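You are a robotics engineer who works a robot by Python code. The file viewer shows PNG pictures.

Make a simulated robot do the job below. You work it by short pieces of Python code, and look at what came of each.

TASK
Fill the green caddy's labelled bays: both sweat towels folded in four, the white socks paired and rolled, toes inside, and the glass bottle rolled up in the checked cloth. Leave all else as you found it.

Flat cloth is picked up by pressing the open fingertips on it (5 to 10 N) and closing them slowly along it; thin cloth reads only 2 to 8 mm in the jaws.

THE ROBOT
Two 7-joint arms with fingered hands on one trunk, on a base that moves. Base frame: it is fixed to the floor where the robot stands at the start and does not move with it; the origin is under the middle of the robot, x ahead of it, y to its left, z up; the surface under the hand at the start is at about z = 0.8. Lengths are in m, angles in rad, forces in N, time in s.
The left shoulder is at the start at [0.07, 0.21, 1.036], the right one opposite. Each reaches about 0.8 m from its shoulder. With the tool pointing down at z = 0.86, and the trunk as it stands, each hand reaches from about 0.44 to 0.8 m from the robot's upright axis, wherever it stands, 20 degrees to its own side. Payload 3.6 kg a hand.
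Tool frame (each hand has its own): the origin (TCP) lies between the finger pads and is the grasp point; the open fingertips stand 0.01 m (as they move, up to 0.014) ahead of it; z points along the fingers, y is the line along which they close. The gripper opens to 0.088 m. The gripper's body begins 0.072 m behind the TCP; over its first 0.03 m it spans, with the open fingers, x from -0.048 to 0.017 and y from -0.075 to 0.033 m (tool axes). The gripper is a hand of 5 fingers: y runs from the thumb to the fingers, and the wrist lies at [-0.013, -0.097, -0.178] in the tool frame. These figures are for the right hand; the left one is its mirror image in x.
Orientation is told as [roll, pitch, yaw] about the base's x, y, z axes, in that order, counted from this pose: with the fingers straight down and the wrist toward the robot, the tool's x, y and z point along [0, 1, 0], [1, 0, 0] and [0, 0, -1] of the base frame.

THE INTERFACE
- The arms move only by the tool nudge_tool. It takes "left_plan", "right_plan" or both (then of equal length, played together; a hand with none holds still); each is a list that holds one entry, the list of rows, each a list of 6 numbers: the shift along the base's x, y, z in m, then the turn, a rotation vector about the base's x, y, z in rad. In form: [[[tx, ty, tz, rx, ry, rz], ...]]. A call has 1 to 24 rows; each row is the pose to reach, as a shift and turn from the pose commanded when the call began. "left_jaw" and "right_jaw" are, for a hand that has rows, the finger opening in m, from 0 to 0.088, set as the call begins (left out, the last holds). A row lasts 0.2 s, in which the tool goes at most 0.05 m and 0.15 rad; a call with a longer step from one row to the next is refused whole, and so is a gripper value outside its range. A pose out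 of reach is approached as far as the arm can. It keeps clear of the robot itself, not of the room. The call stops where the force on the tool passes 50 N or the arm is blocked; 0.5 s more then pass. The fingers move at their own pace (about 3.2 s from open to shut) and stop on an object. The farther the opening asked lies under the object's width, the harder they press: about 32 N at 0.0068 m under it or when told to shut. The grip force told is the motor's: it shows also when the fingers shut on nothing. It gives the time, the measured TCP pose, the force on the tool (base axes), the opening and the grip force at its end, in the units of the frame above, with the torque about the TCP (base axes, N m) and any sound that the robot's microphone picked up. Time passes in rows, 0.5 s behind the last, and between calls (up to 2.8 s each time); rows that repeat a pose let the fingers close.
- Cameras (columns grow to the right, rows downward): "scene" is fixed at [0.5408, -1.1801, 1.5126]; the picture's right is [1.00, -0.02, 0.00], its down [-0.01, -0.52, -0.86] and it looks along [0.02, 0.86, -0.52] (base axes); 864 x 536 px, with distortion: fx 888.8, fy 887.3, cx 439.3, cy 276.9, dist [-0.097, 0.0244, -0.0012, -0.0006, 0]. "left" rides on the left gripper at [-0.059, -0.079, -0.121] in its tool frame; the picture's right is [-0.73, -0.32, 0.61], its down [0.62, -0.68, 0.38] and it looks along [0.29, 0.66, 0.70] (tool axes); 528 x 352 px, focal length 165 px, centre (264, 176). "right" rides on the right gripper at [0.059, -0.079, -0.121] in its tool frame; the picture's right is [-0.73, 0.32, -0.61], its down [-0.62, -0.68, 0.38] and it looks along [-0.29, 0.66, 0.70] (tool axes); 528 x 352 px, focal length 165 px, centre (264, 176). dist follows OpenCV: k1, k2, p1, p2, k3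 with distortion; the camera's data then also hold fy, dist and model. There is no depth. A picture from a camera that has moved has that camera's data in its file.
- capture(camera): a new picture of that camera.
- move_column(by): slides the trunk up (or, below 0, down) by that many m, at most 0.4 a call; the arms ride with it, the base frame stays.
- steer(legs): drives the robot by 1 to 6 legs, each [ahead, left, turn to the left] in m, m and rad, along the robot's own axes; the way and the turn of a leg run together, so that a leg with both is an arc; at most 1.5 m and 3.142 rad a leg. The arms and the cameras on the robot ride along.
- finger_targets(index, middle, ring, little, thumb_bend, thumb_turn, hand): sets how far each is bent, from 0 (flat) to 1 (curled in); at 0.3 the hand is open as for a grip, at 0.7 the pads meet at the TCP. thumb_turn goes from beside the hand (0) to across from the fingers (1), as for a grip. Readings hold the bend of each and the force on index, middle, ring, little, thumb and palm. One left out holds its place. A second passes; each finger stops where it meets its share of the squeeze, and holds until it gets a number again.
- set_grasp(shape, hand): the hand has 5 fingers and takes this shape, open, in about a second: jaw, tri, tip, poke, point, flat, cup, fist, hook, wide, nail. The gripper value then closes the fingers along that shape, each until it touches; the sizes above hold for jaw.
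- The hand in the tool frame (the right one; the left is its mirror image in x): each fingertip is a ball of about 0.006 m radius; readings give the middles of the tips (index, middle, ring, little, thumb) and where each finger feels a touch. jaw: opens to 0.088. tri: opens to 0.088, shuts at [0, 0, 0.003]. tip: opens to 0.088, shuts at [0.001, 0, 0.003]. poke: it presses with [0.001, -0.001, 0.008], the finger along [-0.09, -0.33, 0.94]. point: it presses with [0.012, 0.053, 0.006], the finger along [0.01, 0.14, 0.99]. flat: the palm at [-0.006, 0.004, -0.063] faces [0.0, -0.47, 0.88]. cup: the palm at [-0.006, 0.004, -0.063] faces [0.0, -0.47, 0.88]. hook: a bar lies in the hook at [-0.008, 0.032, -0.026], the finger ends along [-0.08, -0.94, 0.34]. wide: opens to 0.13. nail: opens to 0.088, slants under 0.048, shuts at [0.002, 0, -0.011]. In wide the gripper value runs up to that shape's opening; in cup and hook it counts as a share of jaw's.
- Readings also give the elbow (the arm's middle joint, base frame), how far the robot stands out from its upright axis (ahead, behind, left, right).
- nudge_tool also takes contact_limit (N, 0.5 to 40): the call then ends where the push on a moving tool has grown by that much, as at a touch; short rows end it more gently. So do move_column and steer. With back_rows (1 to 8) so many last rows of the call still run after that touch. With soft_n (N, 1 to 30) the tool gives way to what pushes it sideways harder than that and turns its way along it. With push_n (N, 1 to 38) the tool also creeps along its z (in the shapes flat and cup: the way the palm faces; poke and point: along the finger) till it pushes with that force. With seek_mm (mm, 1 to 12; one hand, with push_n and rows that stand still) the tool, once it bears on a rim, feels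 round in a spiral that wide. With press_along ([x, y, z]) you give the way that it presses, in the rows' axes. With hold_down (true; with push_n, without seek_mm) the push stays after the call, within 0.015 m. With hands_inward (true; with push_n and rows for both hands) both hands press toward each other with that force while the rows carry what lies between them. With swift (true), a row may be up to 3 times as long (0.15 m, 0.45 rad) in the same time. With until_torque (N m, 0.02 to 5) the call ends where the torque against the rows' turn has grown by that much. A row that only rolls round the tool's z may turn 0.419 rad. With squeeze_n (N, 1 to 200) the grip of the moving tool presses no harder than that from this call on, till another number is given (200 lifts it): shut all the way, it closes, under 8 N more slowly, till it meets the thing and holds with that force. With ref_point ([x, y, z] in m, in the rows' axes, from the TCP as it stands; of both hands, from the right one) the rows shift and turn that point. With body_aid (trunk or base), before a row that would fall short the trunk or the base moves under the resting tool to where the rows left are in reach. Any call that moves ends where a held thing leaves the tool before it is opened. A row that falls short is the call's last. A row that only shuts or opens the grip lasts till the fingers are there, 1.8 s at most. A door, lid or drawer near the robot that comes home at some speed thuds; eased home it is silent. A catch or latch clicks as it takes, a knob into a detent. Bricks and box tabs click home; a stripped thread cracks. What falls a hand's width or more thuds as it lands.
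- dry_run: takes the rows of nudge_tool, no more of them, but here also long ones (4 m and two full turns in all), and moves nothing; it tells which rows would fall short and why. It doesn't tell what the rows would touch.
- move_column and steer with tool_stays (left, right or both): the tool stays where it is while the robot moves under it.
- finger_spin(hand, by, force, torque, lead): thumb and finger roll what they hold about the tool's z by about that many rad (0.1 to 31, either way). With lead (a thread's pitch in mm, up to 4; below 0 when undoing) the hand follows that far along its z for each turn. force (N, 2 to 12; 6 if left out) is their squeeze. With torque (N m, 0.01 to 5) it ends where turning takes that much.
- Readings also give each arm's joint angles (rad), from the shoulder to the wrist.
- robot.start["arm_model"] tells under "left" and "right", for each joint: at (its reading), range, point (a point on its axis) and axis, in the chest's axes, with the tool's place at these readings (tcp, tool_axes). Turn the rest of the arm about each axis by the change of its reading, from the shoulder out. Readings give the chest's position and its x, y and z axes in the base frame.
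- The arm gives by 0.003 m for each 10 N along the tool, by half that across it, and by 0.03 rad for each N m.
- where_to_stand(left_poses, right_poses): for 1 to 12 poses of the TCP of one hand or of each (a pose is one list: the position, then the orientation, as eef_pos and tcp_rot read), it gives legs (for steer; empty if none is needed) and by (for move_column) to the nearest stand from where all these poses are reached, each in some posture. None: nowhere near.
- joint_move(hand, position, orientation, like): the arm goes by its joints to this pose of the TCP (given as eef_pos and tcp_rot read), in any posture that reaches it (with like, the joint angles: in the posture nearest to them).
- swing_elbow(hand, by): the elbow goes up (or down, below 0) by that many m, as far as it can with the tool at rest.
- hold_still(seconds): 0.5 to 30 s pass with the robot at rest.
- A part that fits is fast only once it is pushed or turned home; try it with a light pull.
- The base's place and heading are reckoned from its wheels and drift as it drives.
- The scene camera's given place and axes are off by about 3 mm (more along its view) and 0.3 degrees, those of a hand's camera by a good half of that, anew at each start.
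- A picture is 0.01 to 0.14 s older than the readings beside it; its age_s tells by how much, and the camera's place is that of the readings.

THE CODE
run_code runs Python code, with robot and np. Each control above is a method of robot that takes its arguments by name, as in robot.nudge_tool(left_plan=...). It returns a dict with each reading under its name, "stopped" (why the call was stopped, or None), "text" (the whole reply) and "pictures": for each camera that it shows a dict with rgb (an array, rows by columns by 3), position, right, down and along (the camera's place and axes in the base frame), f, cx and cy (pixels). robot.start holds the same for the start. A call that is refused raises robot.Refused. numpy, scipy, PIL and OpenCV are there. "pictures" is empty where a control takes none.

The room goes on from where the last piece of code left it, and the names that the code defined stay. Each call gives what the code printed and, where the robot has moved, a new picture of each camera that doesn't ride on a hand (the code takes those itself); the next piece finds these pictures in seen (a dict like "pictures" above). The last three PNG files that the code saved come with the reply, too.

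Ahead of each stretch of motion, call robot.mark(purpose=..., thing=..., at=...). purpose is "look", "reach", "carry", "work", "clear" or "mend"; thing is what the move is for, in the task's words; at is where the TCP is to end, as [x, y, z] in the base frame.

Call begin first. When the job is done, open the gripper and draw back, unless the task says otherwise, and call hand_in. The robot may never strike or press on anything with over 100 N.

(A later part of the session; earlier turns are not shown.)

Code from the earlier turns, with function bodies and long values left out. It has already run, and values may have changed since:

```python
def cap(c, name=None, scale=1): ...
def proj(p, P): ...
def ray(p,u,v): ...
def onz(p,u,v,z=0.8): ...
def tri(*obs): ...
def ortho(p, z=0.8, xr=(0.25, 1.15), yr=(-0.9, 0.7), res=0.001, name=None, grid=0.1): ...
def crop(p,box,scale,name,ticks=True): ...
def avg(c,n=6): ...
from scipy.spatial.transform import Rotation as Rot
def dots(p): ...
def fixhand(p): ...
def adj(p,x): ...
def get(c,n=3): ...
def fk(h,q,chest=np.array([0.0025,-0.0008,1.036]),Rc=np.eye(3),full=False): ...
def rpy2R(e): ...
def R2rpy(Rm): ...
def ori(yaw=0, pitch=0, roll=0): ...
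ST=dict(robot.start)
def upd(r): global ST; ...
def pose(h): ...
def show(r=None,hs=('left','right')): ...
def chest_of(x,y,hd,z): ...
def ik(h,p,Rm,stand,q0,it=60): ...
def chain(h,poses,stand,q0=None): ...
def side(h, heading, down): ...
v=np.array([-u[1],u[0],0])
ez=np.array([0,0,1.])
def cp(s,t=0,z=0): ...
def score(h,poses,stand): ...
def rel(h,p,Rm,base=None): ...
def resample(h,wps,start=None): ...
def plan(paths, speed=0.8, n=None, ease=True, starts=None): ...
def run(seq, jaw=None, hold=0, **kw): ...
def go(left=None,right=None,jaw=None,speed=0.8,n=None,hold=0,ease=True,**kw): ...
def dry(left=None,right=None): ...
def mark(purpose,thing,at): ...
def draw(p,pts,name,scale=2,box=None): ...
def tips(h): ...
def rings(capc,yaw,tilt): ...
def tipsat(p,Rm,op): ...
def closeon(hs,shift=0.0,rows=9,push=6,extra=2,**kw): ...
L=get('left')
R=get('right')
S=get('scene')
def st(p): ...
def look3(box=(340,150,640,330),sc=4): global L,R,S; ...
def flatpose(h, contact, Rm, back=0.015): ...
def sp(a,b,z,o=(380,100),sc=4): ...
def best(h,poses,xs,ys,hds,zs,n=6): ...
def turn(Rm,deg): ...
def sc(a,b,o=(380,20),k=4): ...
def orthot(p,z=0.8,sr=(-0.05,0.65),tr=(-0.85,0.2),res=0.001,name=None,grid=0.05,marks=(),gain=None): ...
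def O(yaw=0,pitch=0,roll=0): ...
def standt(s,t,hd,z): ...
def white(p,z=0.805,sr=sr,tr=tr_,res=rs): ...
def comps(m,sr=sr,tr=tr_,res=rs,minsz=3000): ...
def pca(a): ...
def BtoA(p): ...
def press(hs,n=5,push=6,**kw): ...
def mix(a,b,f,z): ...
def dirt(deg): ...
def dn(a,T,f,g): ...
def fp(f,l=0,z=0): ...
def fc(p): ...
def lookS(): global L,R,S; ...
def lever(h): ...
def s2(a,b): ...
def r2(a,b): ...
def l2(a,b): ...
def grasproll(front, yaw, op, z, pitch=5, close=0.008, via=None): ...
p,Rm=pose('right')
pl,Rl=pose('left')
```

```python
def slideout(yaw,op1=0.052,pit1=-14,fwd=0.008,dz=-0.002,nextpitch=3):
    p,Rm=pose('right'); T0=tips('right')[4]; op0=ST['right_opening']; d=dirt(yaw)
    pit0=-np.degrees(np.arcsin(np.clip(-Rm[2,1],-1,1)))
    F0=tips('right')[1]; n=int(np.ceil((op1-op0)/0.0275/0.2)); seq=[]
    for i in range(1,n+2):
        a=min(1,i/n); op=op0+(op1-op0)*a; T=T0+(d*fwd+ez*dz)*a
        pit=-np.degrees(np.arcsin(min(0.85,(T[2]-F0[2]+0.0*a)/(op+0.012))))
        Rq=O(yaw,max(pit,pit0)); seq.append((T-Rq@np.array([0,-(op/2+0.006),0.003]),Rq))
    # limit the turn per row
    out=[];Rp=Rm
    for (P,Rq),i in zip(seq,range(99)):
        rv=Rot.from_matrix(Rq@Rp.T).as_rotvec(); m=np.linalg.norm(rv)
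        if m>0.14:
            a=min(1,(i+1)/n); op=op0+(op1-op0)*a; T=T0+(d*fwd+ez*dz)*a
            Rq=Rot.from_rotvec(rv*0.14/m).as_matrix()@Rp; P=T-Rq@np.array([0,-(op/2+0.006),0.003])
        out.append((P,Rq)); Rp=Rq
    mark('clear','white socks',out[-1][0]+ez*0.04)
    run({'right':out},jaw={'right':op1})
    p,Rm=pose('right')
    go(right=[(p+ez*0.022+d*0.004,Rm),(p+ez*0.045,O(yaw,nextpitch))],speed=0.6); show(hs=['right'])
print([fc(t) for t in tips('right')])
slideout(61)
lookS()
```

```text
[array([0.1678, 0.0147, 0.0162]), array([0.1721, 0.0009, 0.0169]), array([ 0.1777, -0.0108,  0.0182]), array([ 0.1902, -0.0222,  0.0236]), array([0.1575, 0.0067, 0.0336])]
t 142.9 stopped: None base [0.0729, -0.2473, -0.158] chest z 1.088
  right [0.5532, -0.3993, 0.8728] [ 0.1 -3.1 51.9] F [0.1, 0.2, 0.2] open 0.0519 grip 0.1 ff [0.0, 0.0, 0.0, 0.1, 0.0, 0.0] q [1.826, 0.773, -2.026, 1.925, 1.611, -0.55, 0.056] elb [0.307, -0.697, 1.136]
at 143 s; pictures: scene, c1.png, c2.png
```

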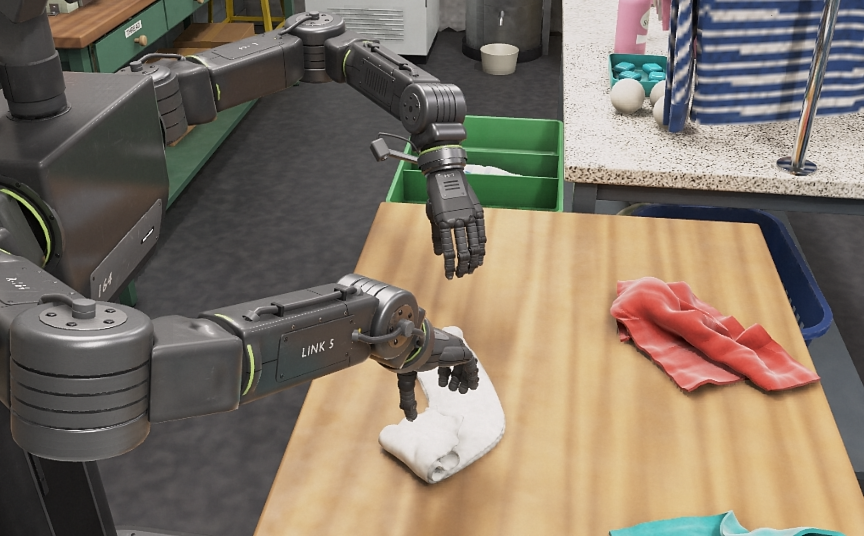

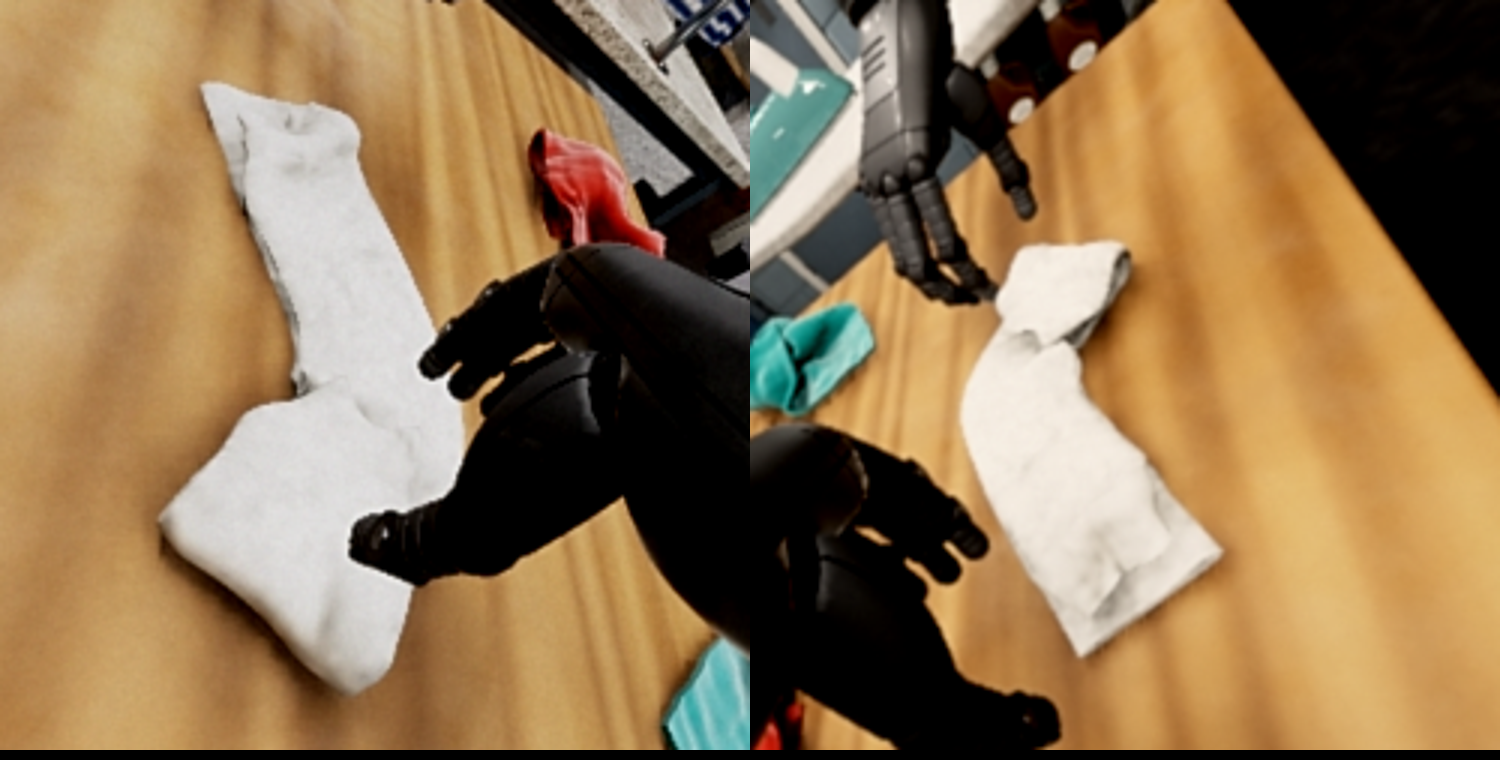

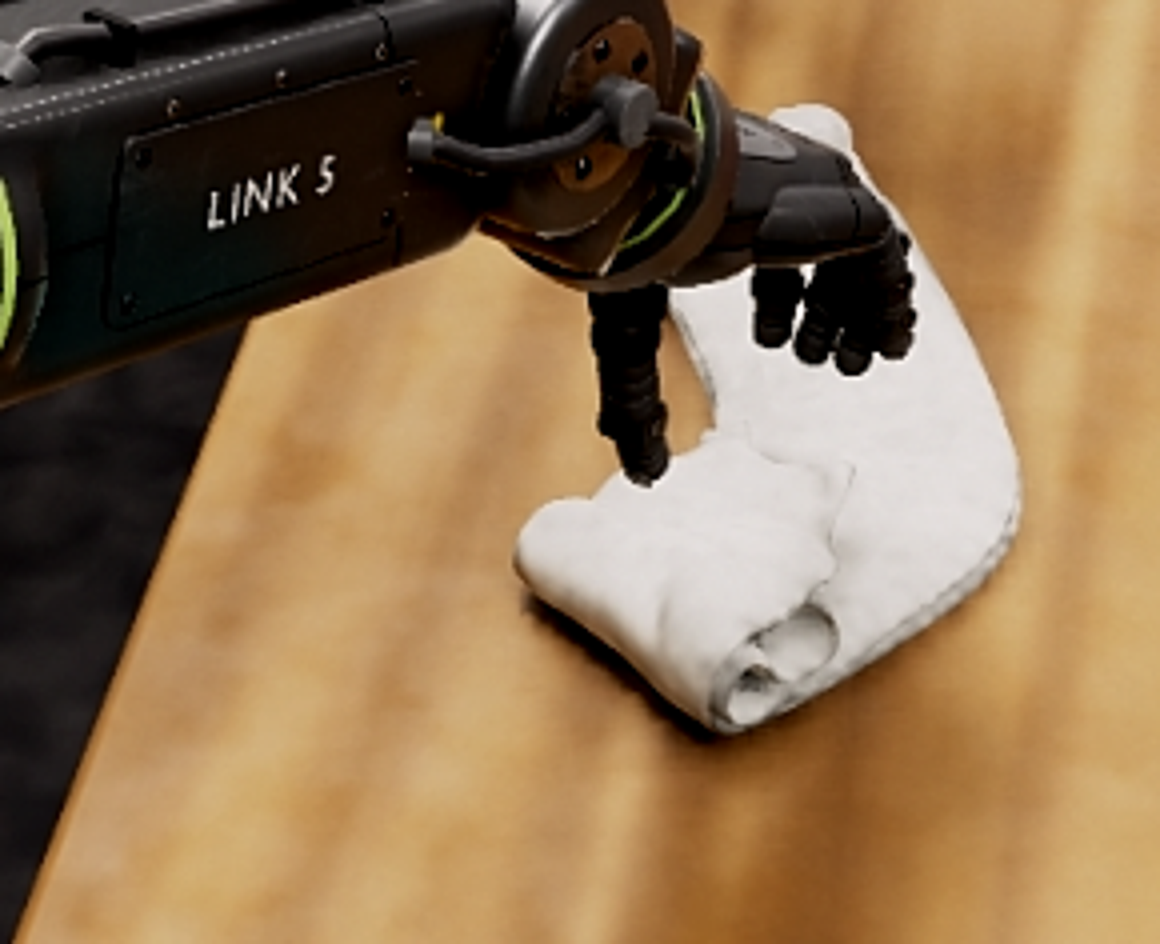

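```python
orthot(S,0.815,(0.03,0.3),(-0.56,-0.2),0.0004,'c1.png',0.05,gain=(100,255)); orthot(R,0.815,(0.03,0.3),(-0.56,-0.2),0.0004,'c2.png',0.05,gain=(100,255)); orthot(L,0.815,(0.03,0.3),(-0.56,-0.2),0.0004,'c3.png',0.05,gain=(100,255))
for n,o in dict(rearL=(s2(517,555),r2(160,520)),toe1=(s2(742,432),r2(345,385)),toe2=(s2(852,468),r2(420,435))).items():
    X,r_=tri(*o); print(n,st(X),np.round(r_,4))
print('rearR',st(onz(*s2(715,715),0.81)),'coreR front',st(onz(*s2(837,635),0.815)))
```

```text
rearL [ 0.092  -0.4706  0.0122] [0.0016 0.0016]
toe1 [ 0.1509 -0.4193  0.0245] [0.0025 0.0025]
toe2 [ 0.1853 -0.4374  0.029 ] [0.0017 0.0017]
rearR [ 0.1565 -0.5263  0.01  ] coreR front [ 0.1867 -0.4954  0.015 ]
at 143 s; pictures: c1.png, c2.png, c3.png
```

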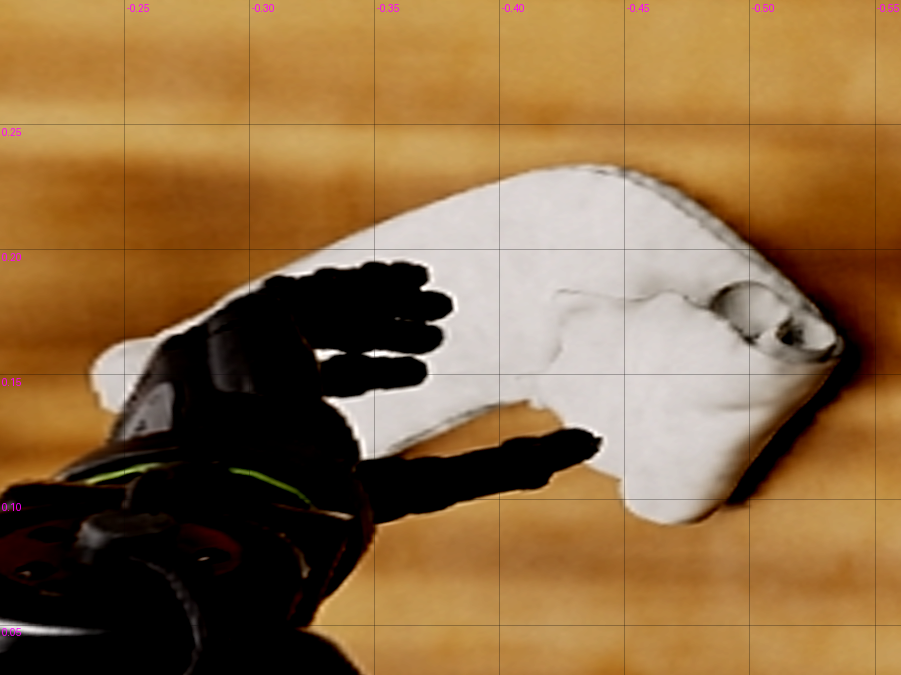

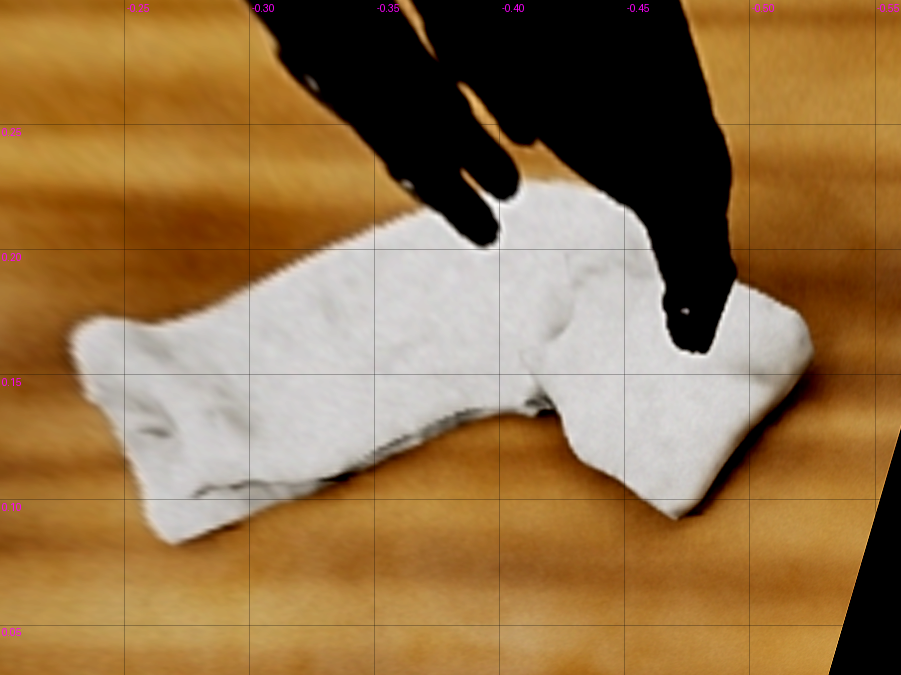

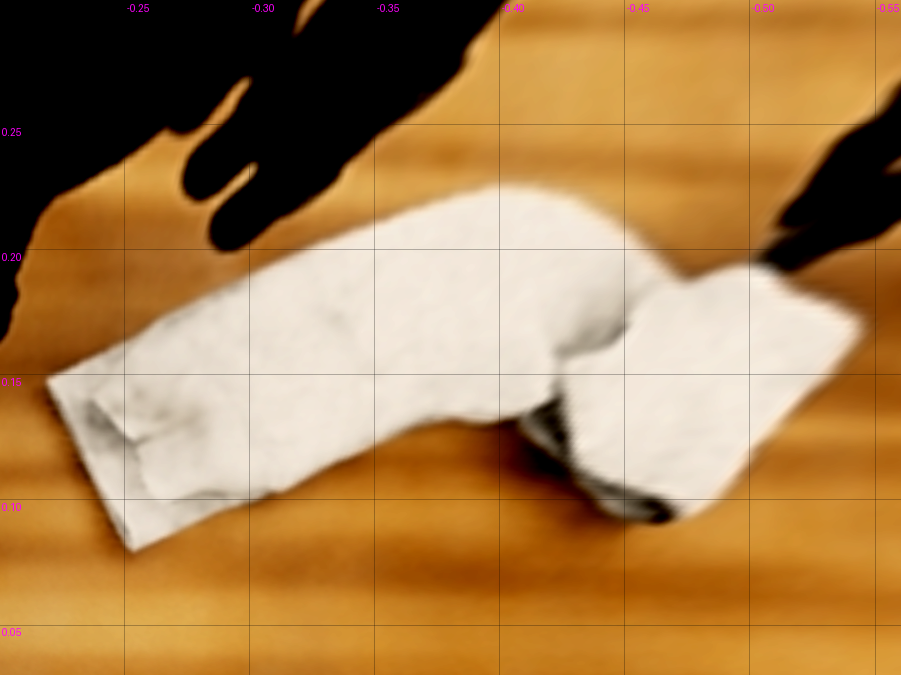

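```python
fr=cp(0.126,-0.499)+dirt(52)*0.049+dirt(142)*0.005
grasproll(fr,54,0.056,0.0165,pitch=6,close=0.011)
print([st(t) for t in tips('right')])
lookS()
```

```text
t 147.1 stopped: None base [0.0729, -0.2473, -0.158] chest z 1.0888
  right [0.5489, -0.4084, 0.8175] [ 0.2 -3.  45.3] F [-0.9, -1.2, 5.4] open 0.0084 grip 1.4 ff [0.0, 0.0, 0.0, 0.0, 0.0, 0.0] q [1.726, 0.77, -2.091, 1.936, 1.258, -0.473, 0.393] elb [0.311, -0.698, 1.112]
[array([ 0.1468, -0.456 ,  0.015 ]), array([ 0.1577, -0.4641,  0.0152]), array([ 0.1665, -0.4757,  0.0178]), array([ 0.1779, -0.4826,  0.027 ]), array([ 0.1388, -0.4756,  0.0137])]
at 147 s; pictures: scene, c1.png, c2.png
```

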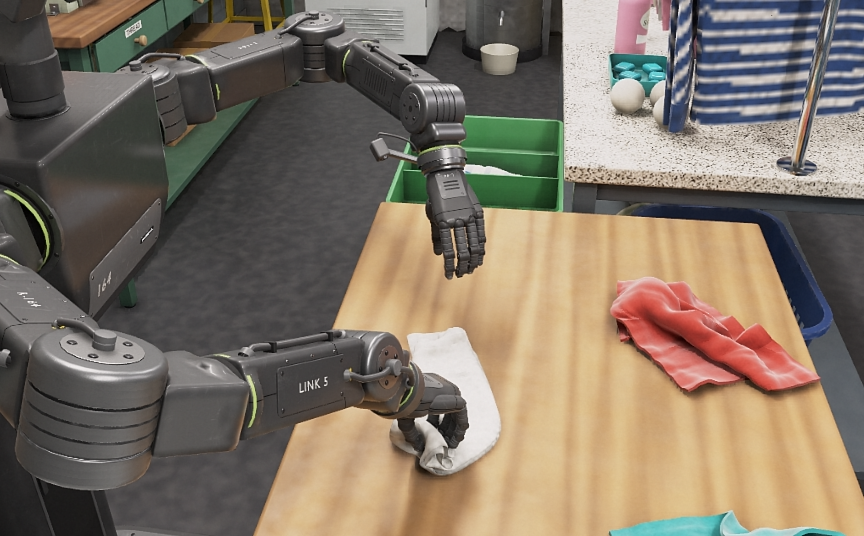

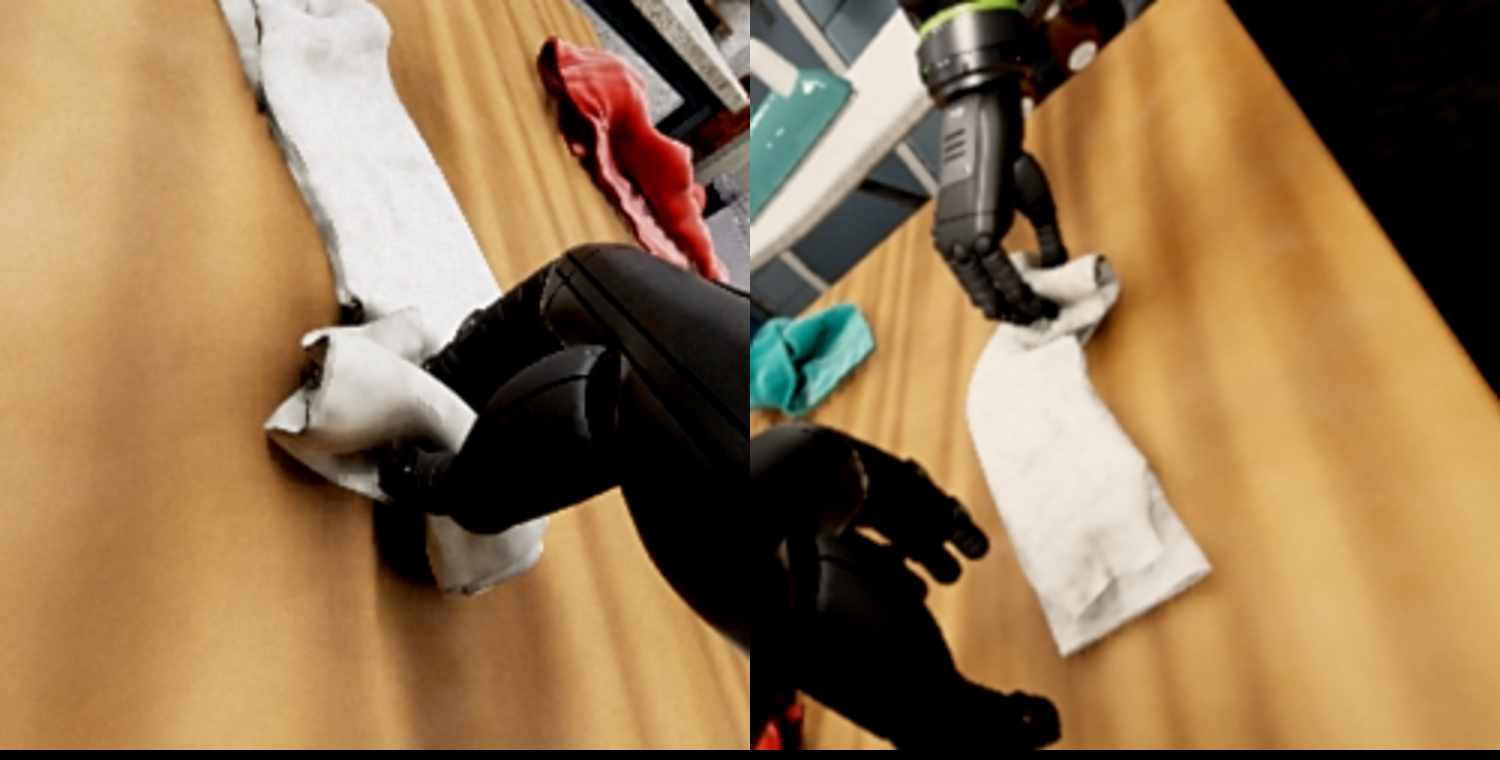

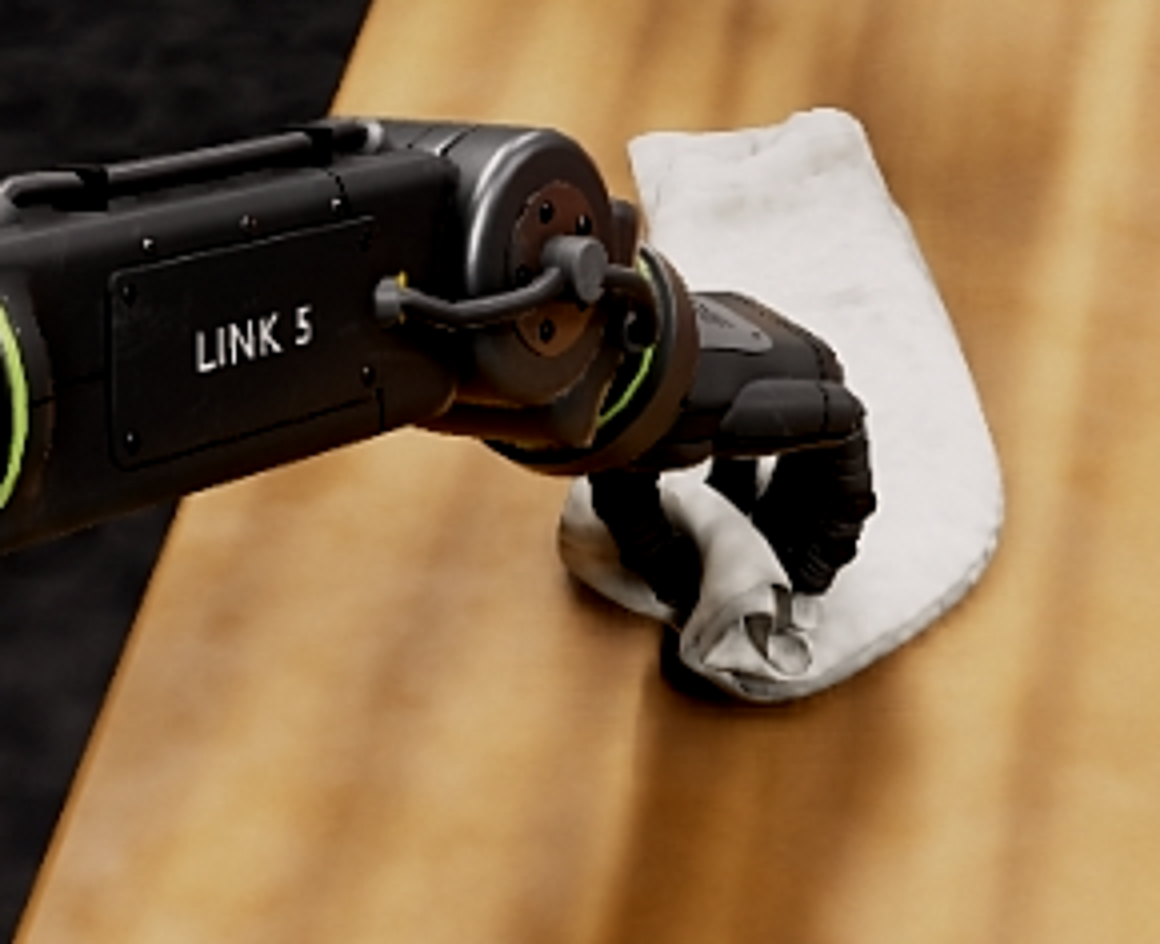

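```python
p,Rm=pose('right'); print(st(p))
mark('work','white socks',cp(0.166,-0.425,0.032))
go(right=[(cp(0.150,-0.460,0.038),O(59,-12)),(cp(0.158,-0.446,0.047),O(68,-30)),(cp(0.166,-0.425,0.032),O(80,-50))],n=14); show(hs=['right'])
lookS()
```

```text
[ 0.1454 -0.4664  0.0175]
t 150.9 stopped: None base [0.0729, -0.2473, -0.158] chest z 1.0882
  right [0.5765, -0.3709, 0.8304] [-0.8 50.4 70.1] F [-1.9, -0.5, -1.0] open 0.0084 grip 0.7 ff [0.0, 0.0, 0.0, 0.0, 0.1, 0.0] q [1.738, 0.014, -2.101, 1.171, 1.864, -1.381, -0.333] elb [0.412, -0.495, 1.125]
at 151 s; pictures: scene, c1.png, c2.png
```

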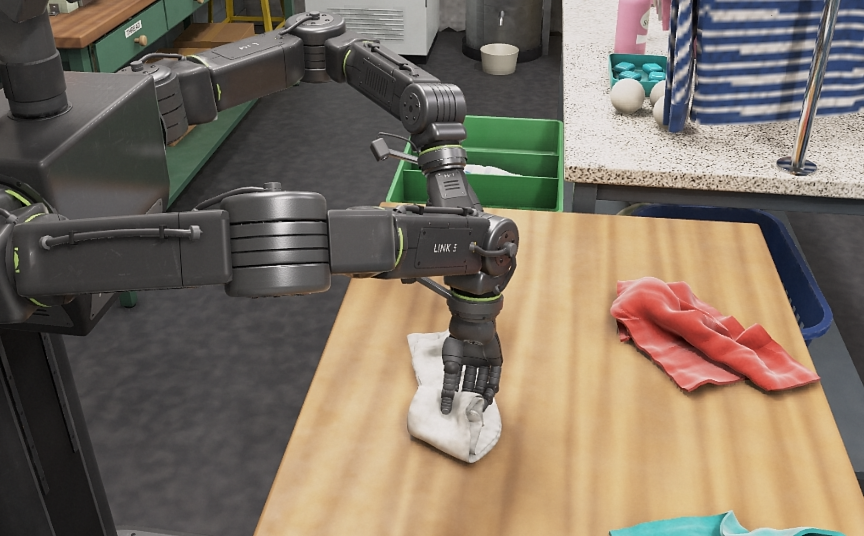

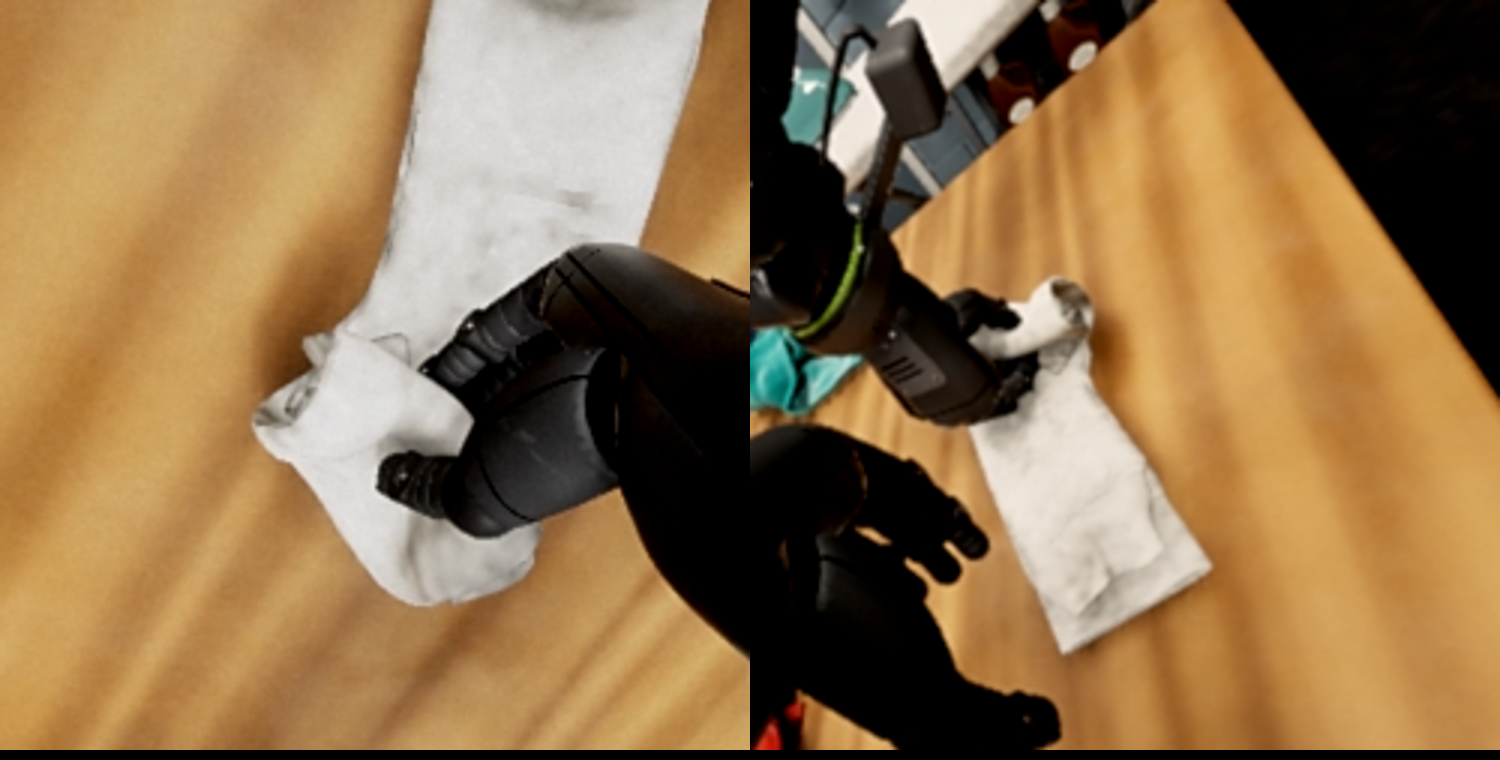

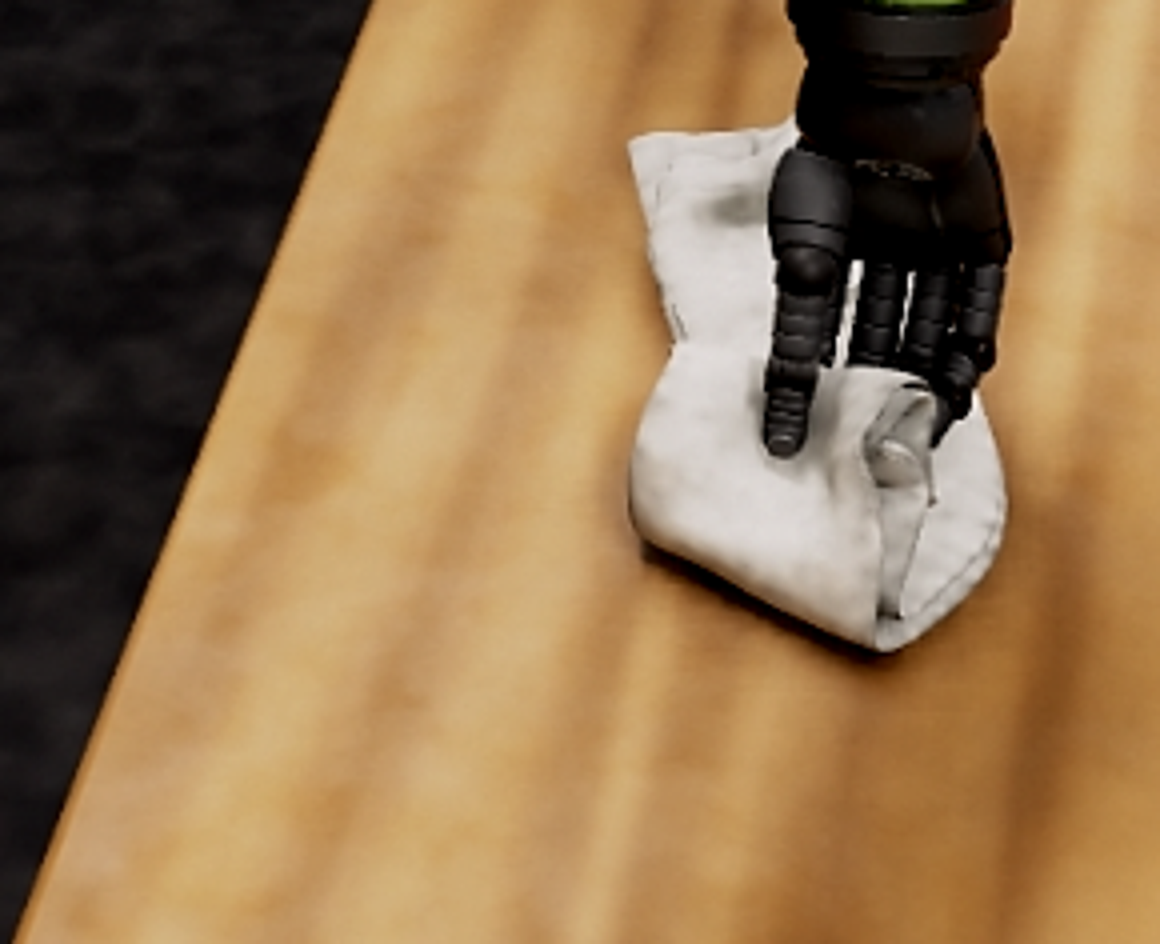

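```python
print([st(t) for t in tips('right')])
slideout(80,op1=0.05,fwd=0.002,dz=-0.003)
lookS()
orthot(L,0.82,(0.03,0.3),(-0.56,-0.2),0.0004,'c3.png',0.05,gain=(100,255))
```

```text
[array([ 0.1626, -0.4208,  0.0214]), array([ 0.1764, -0.4238,  0.021 ]), array([ 0.1897, -0.4269,  0.0269]), array([ 0.2042, -0.4195,  0.0325]), array([ 0.1641, -0.4349,  0.0386])]
t 154.7 stopped: None base [0.0729, -0.2473, -0.158] chest z 1.0891
  right [0.5826, -0.3497, 0.8757] [ 0.3 -2.9 71. ] F [0.4, 0.4, 0.5] open 0.049 grip 0.1 ff [0.1, 0.0, 0.0, 0.0, 0.0, 0.1] q [1.63, 0.592, -1.777, 1.634, 1.953, -0.763, -0.536] elb [0.351, -0.656, 1.1]
at 155 s; pictures: scene, c1.png, c2.png, c3.png
```

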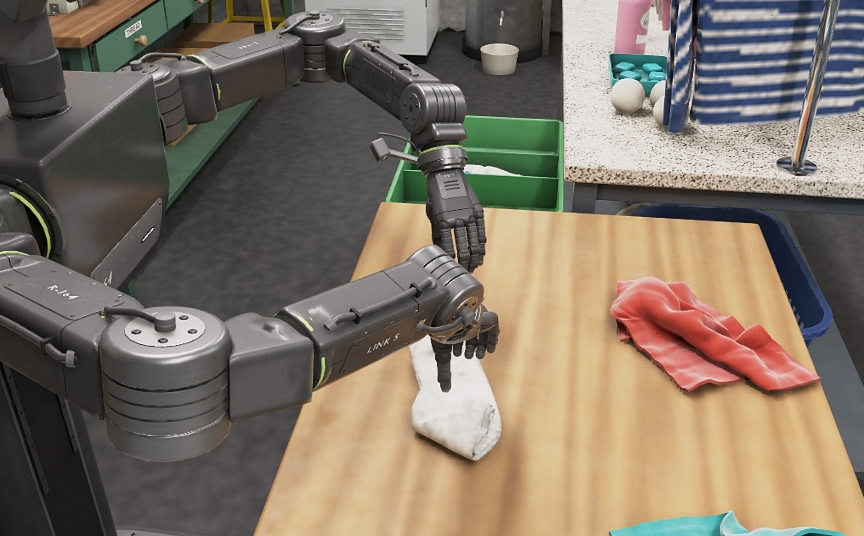

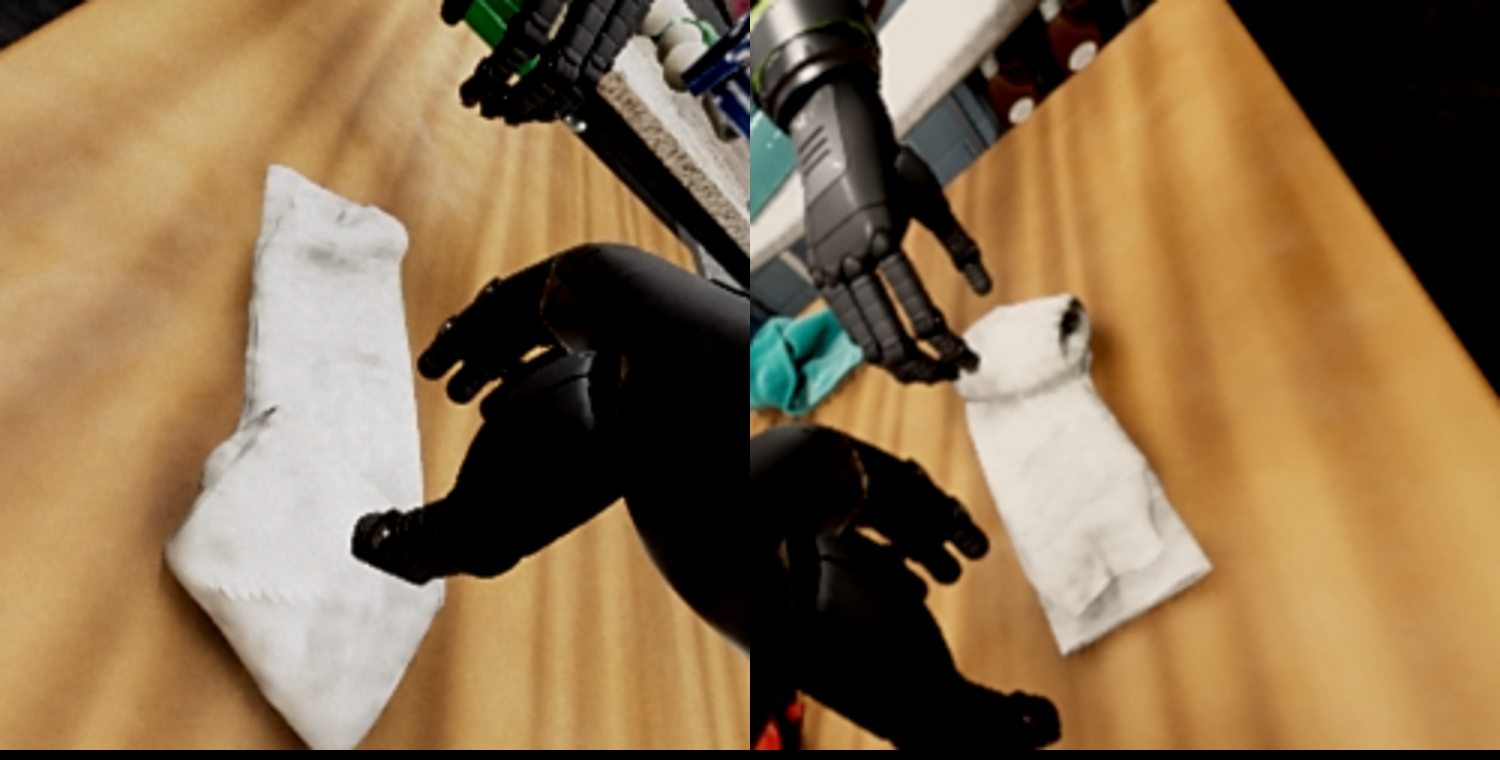

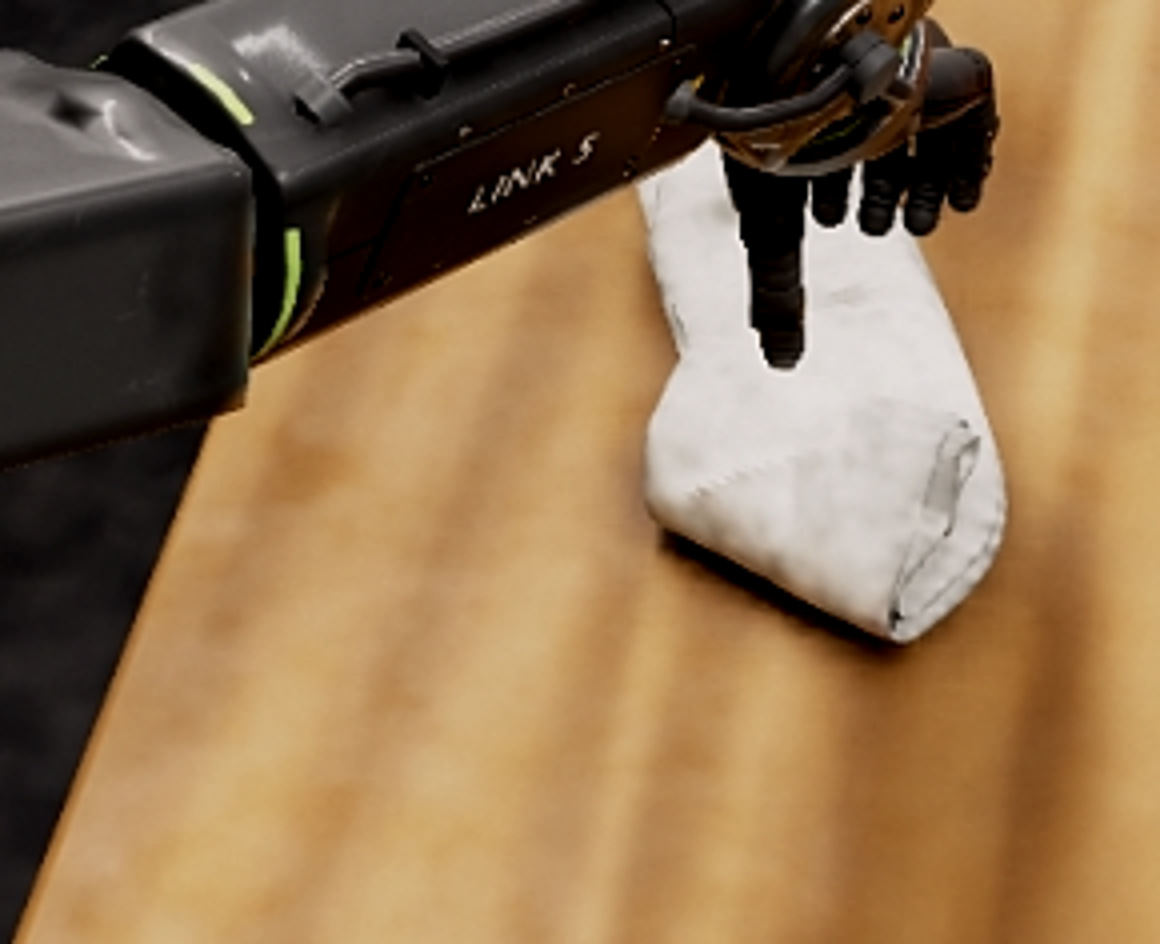

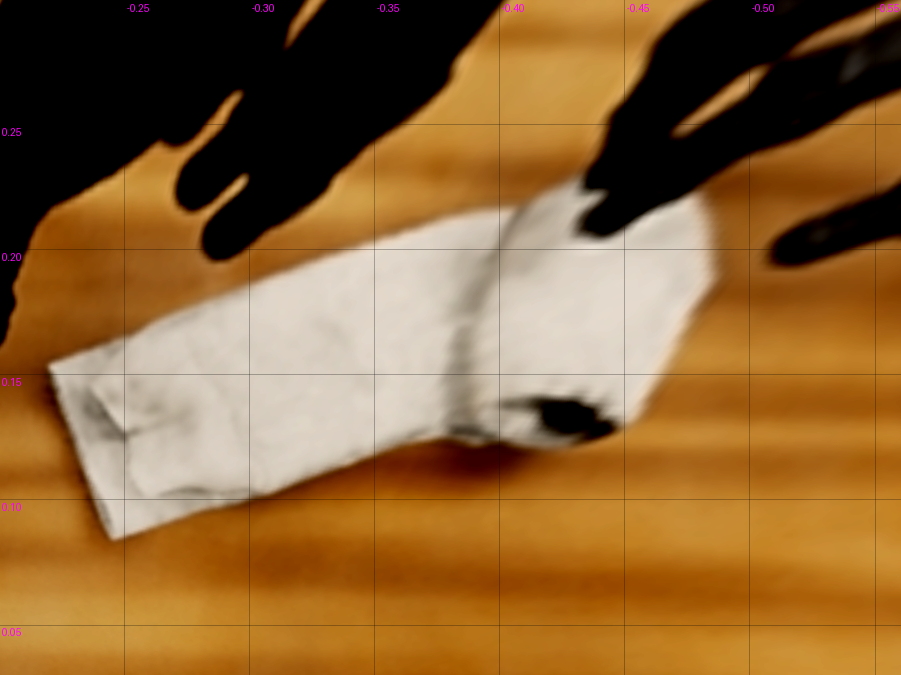

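```python
for n,o in dict(rearL=(s2(648,505),r2(168,548)),frontL=(r2(272,410),l2(1062,372))).items():
    X,r_=tri(*o); print(n,st(X),np.round(r_,4))
print('rearR',st(onz(*s2(895,625),0.81)),'frontR',st(onz(*s2(968,440),0.822)),'rear mid',st(onz(*s2(760,572),0.808)))
orthot(R,0.815,(0.03,0.3),(-0.56,-0.2),0.0004,'c1.png',0.05,gain=(150,255)); orthot(S,0.815,(0.03,0.3),(-0.56,-0.2),0.0004,'c2.png',0.05,gain=(150,255))
dry(right=[(cp(0.165,-0.45,0.016),O(70,5)),(cp(0.17,-0.4,0.075),O(90,-20)),(cp(0.155,-0.34,0.035),O(108,-42))])
```

```text
rearL [ 0.1263 -0.4402  0.0092] [0.0023 0.0023]
frontL [ 0.1395 -0.3865  0.0222] [0.0012 0.0012]
rearR [ 0.2021 -0.4839  0.01  ] frontR [ 0.2167 -0.4144  0.022 ] rear mid [ 0.1609 -0.4648  0.008 ]
every row is in reach
at 155 s; pictures: scene, c1.png, c2.png
```

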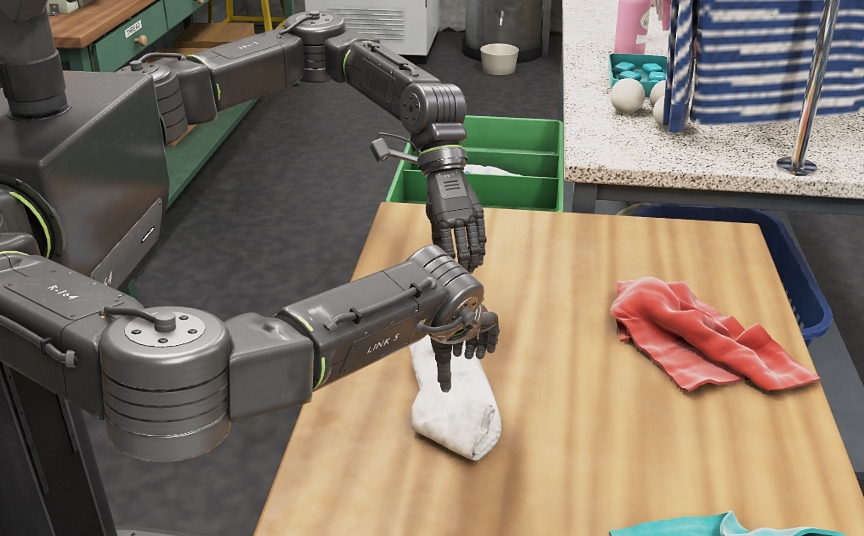

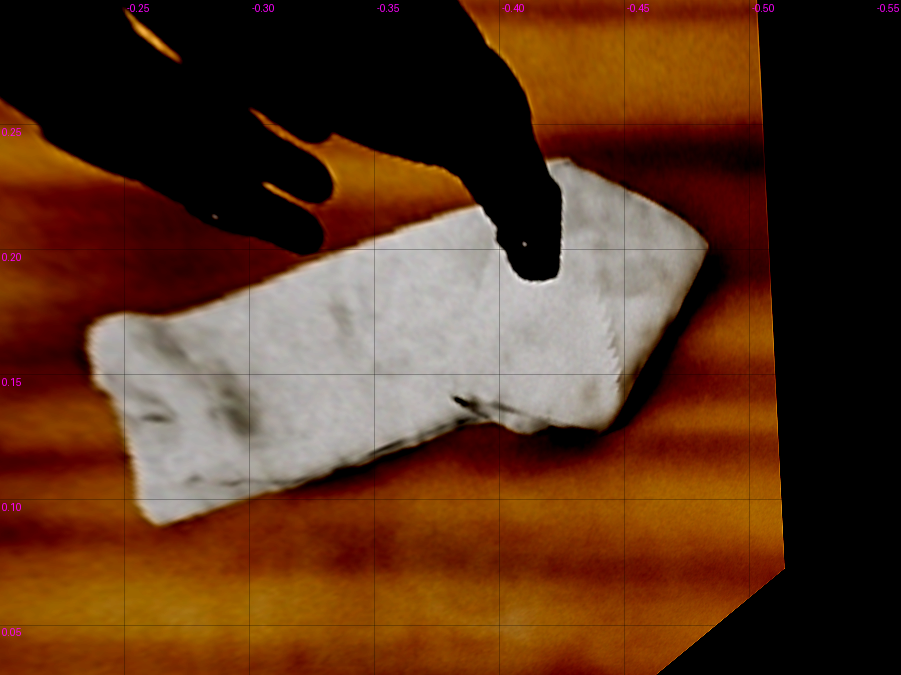

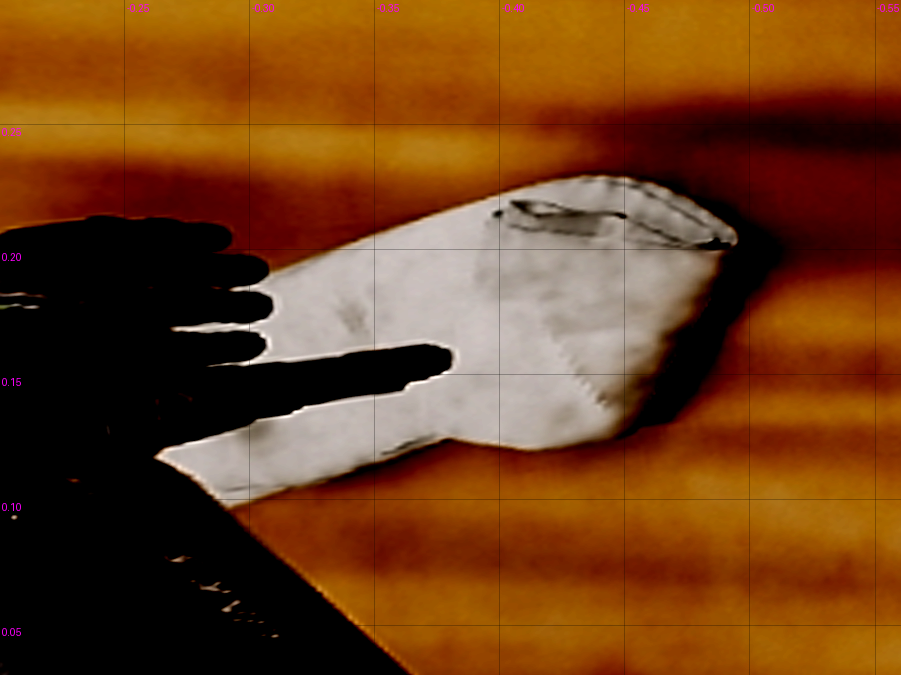

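```python
fr=cp(0.163,-0.463)+dirt(68)*0.051+dirt(158)*0.003
grasproll(fr,68,0.056,0.0175,pitch=8,close=0.013)
p,Rm=pose('right'); print(st(p))
lookS()
```

```text
t 158.7 stopped: None base [0.0729, -0.2474, -0.158] chest z 1.0886
  right [0.5843, -0.3733, 0.8196] [ 0.1 -3.5 58.8] F [-1.0, -1.7, 8.2] open 0.0129 grip 2.1 ff [0.0, 0.0, 0.0, 0.1, 0.0, 0.0] q [1.607, 0.637, -1.927, 1.689, 1.735, -0.538, -0.253] elb [0.342, -0.667, 1.088]
[ 0.1749 -0.4262  0.0196]
at 159 s; pictures: scene, c1.png, c2.png
```

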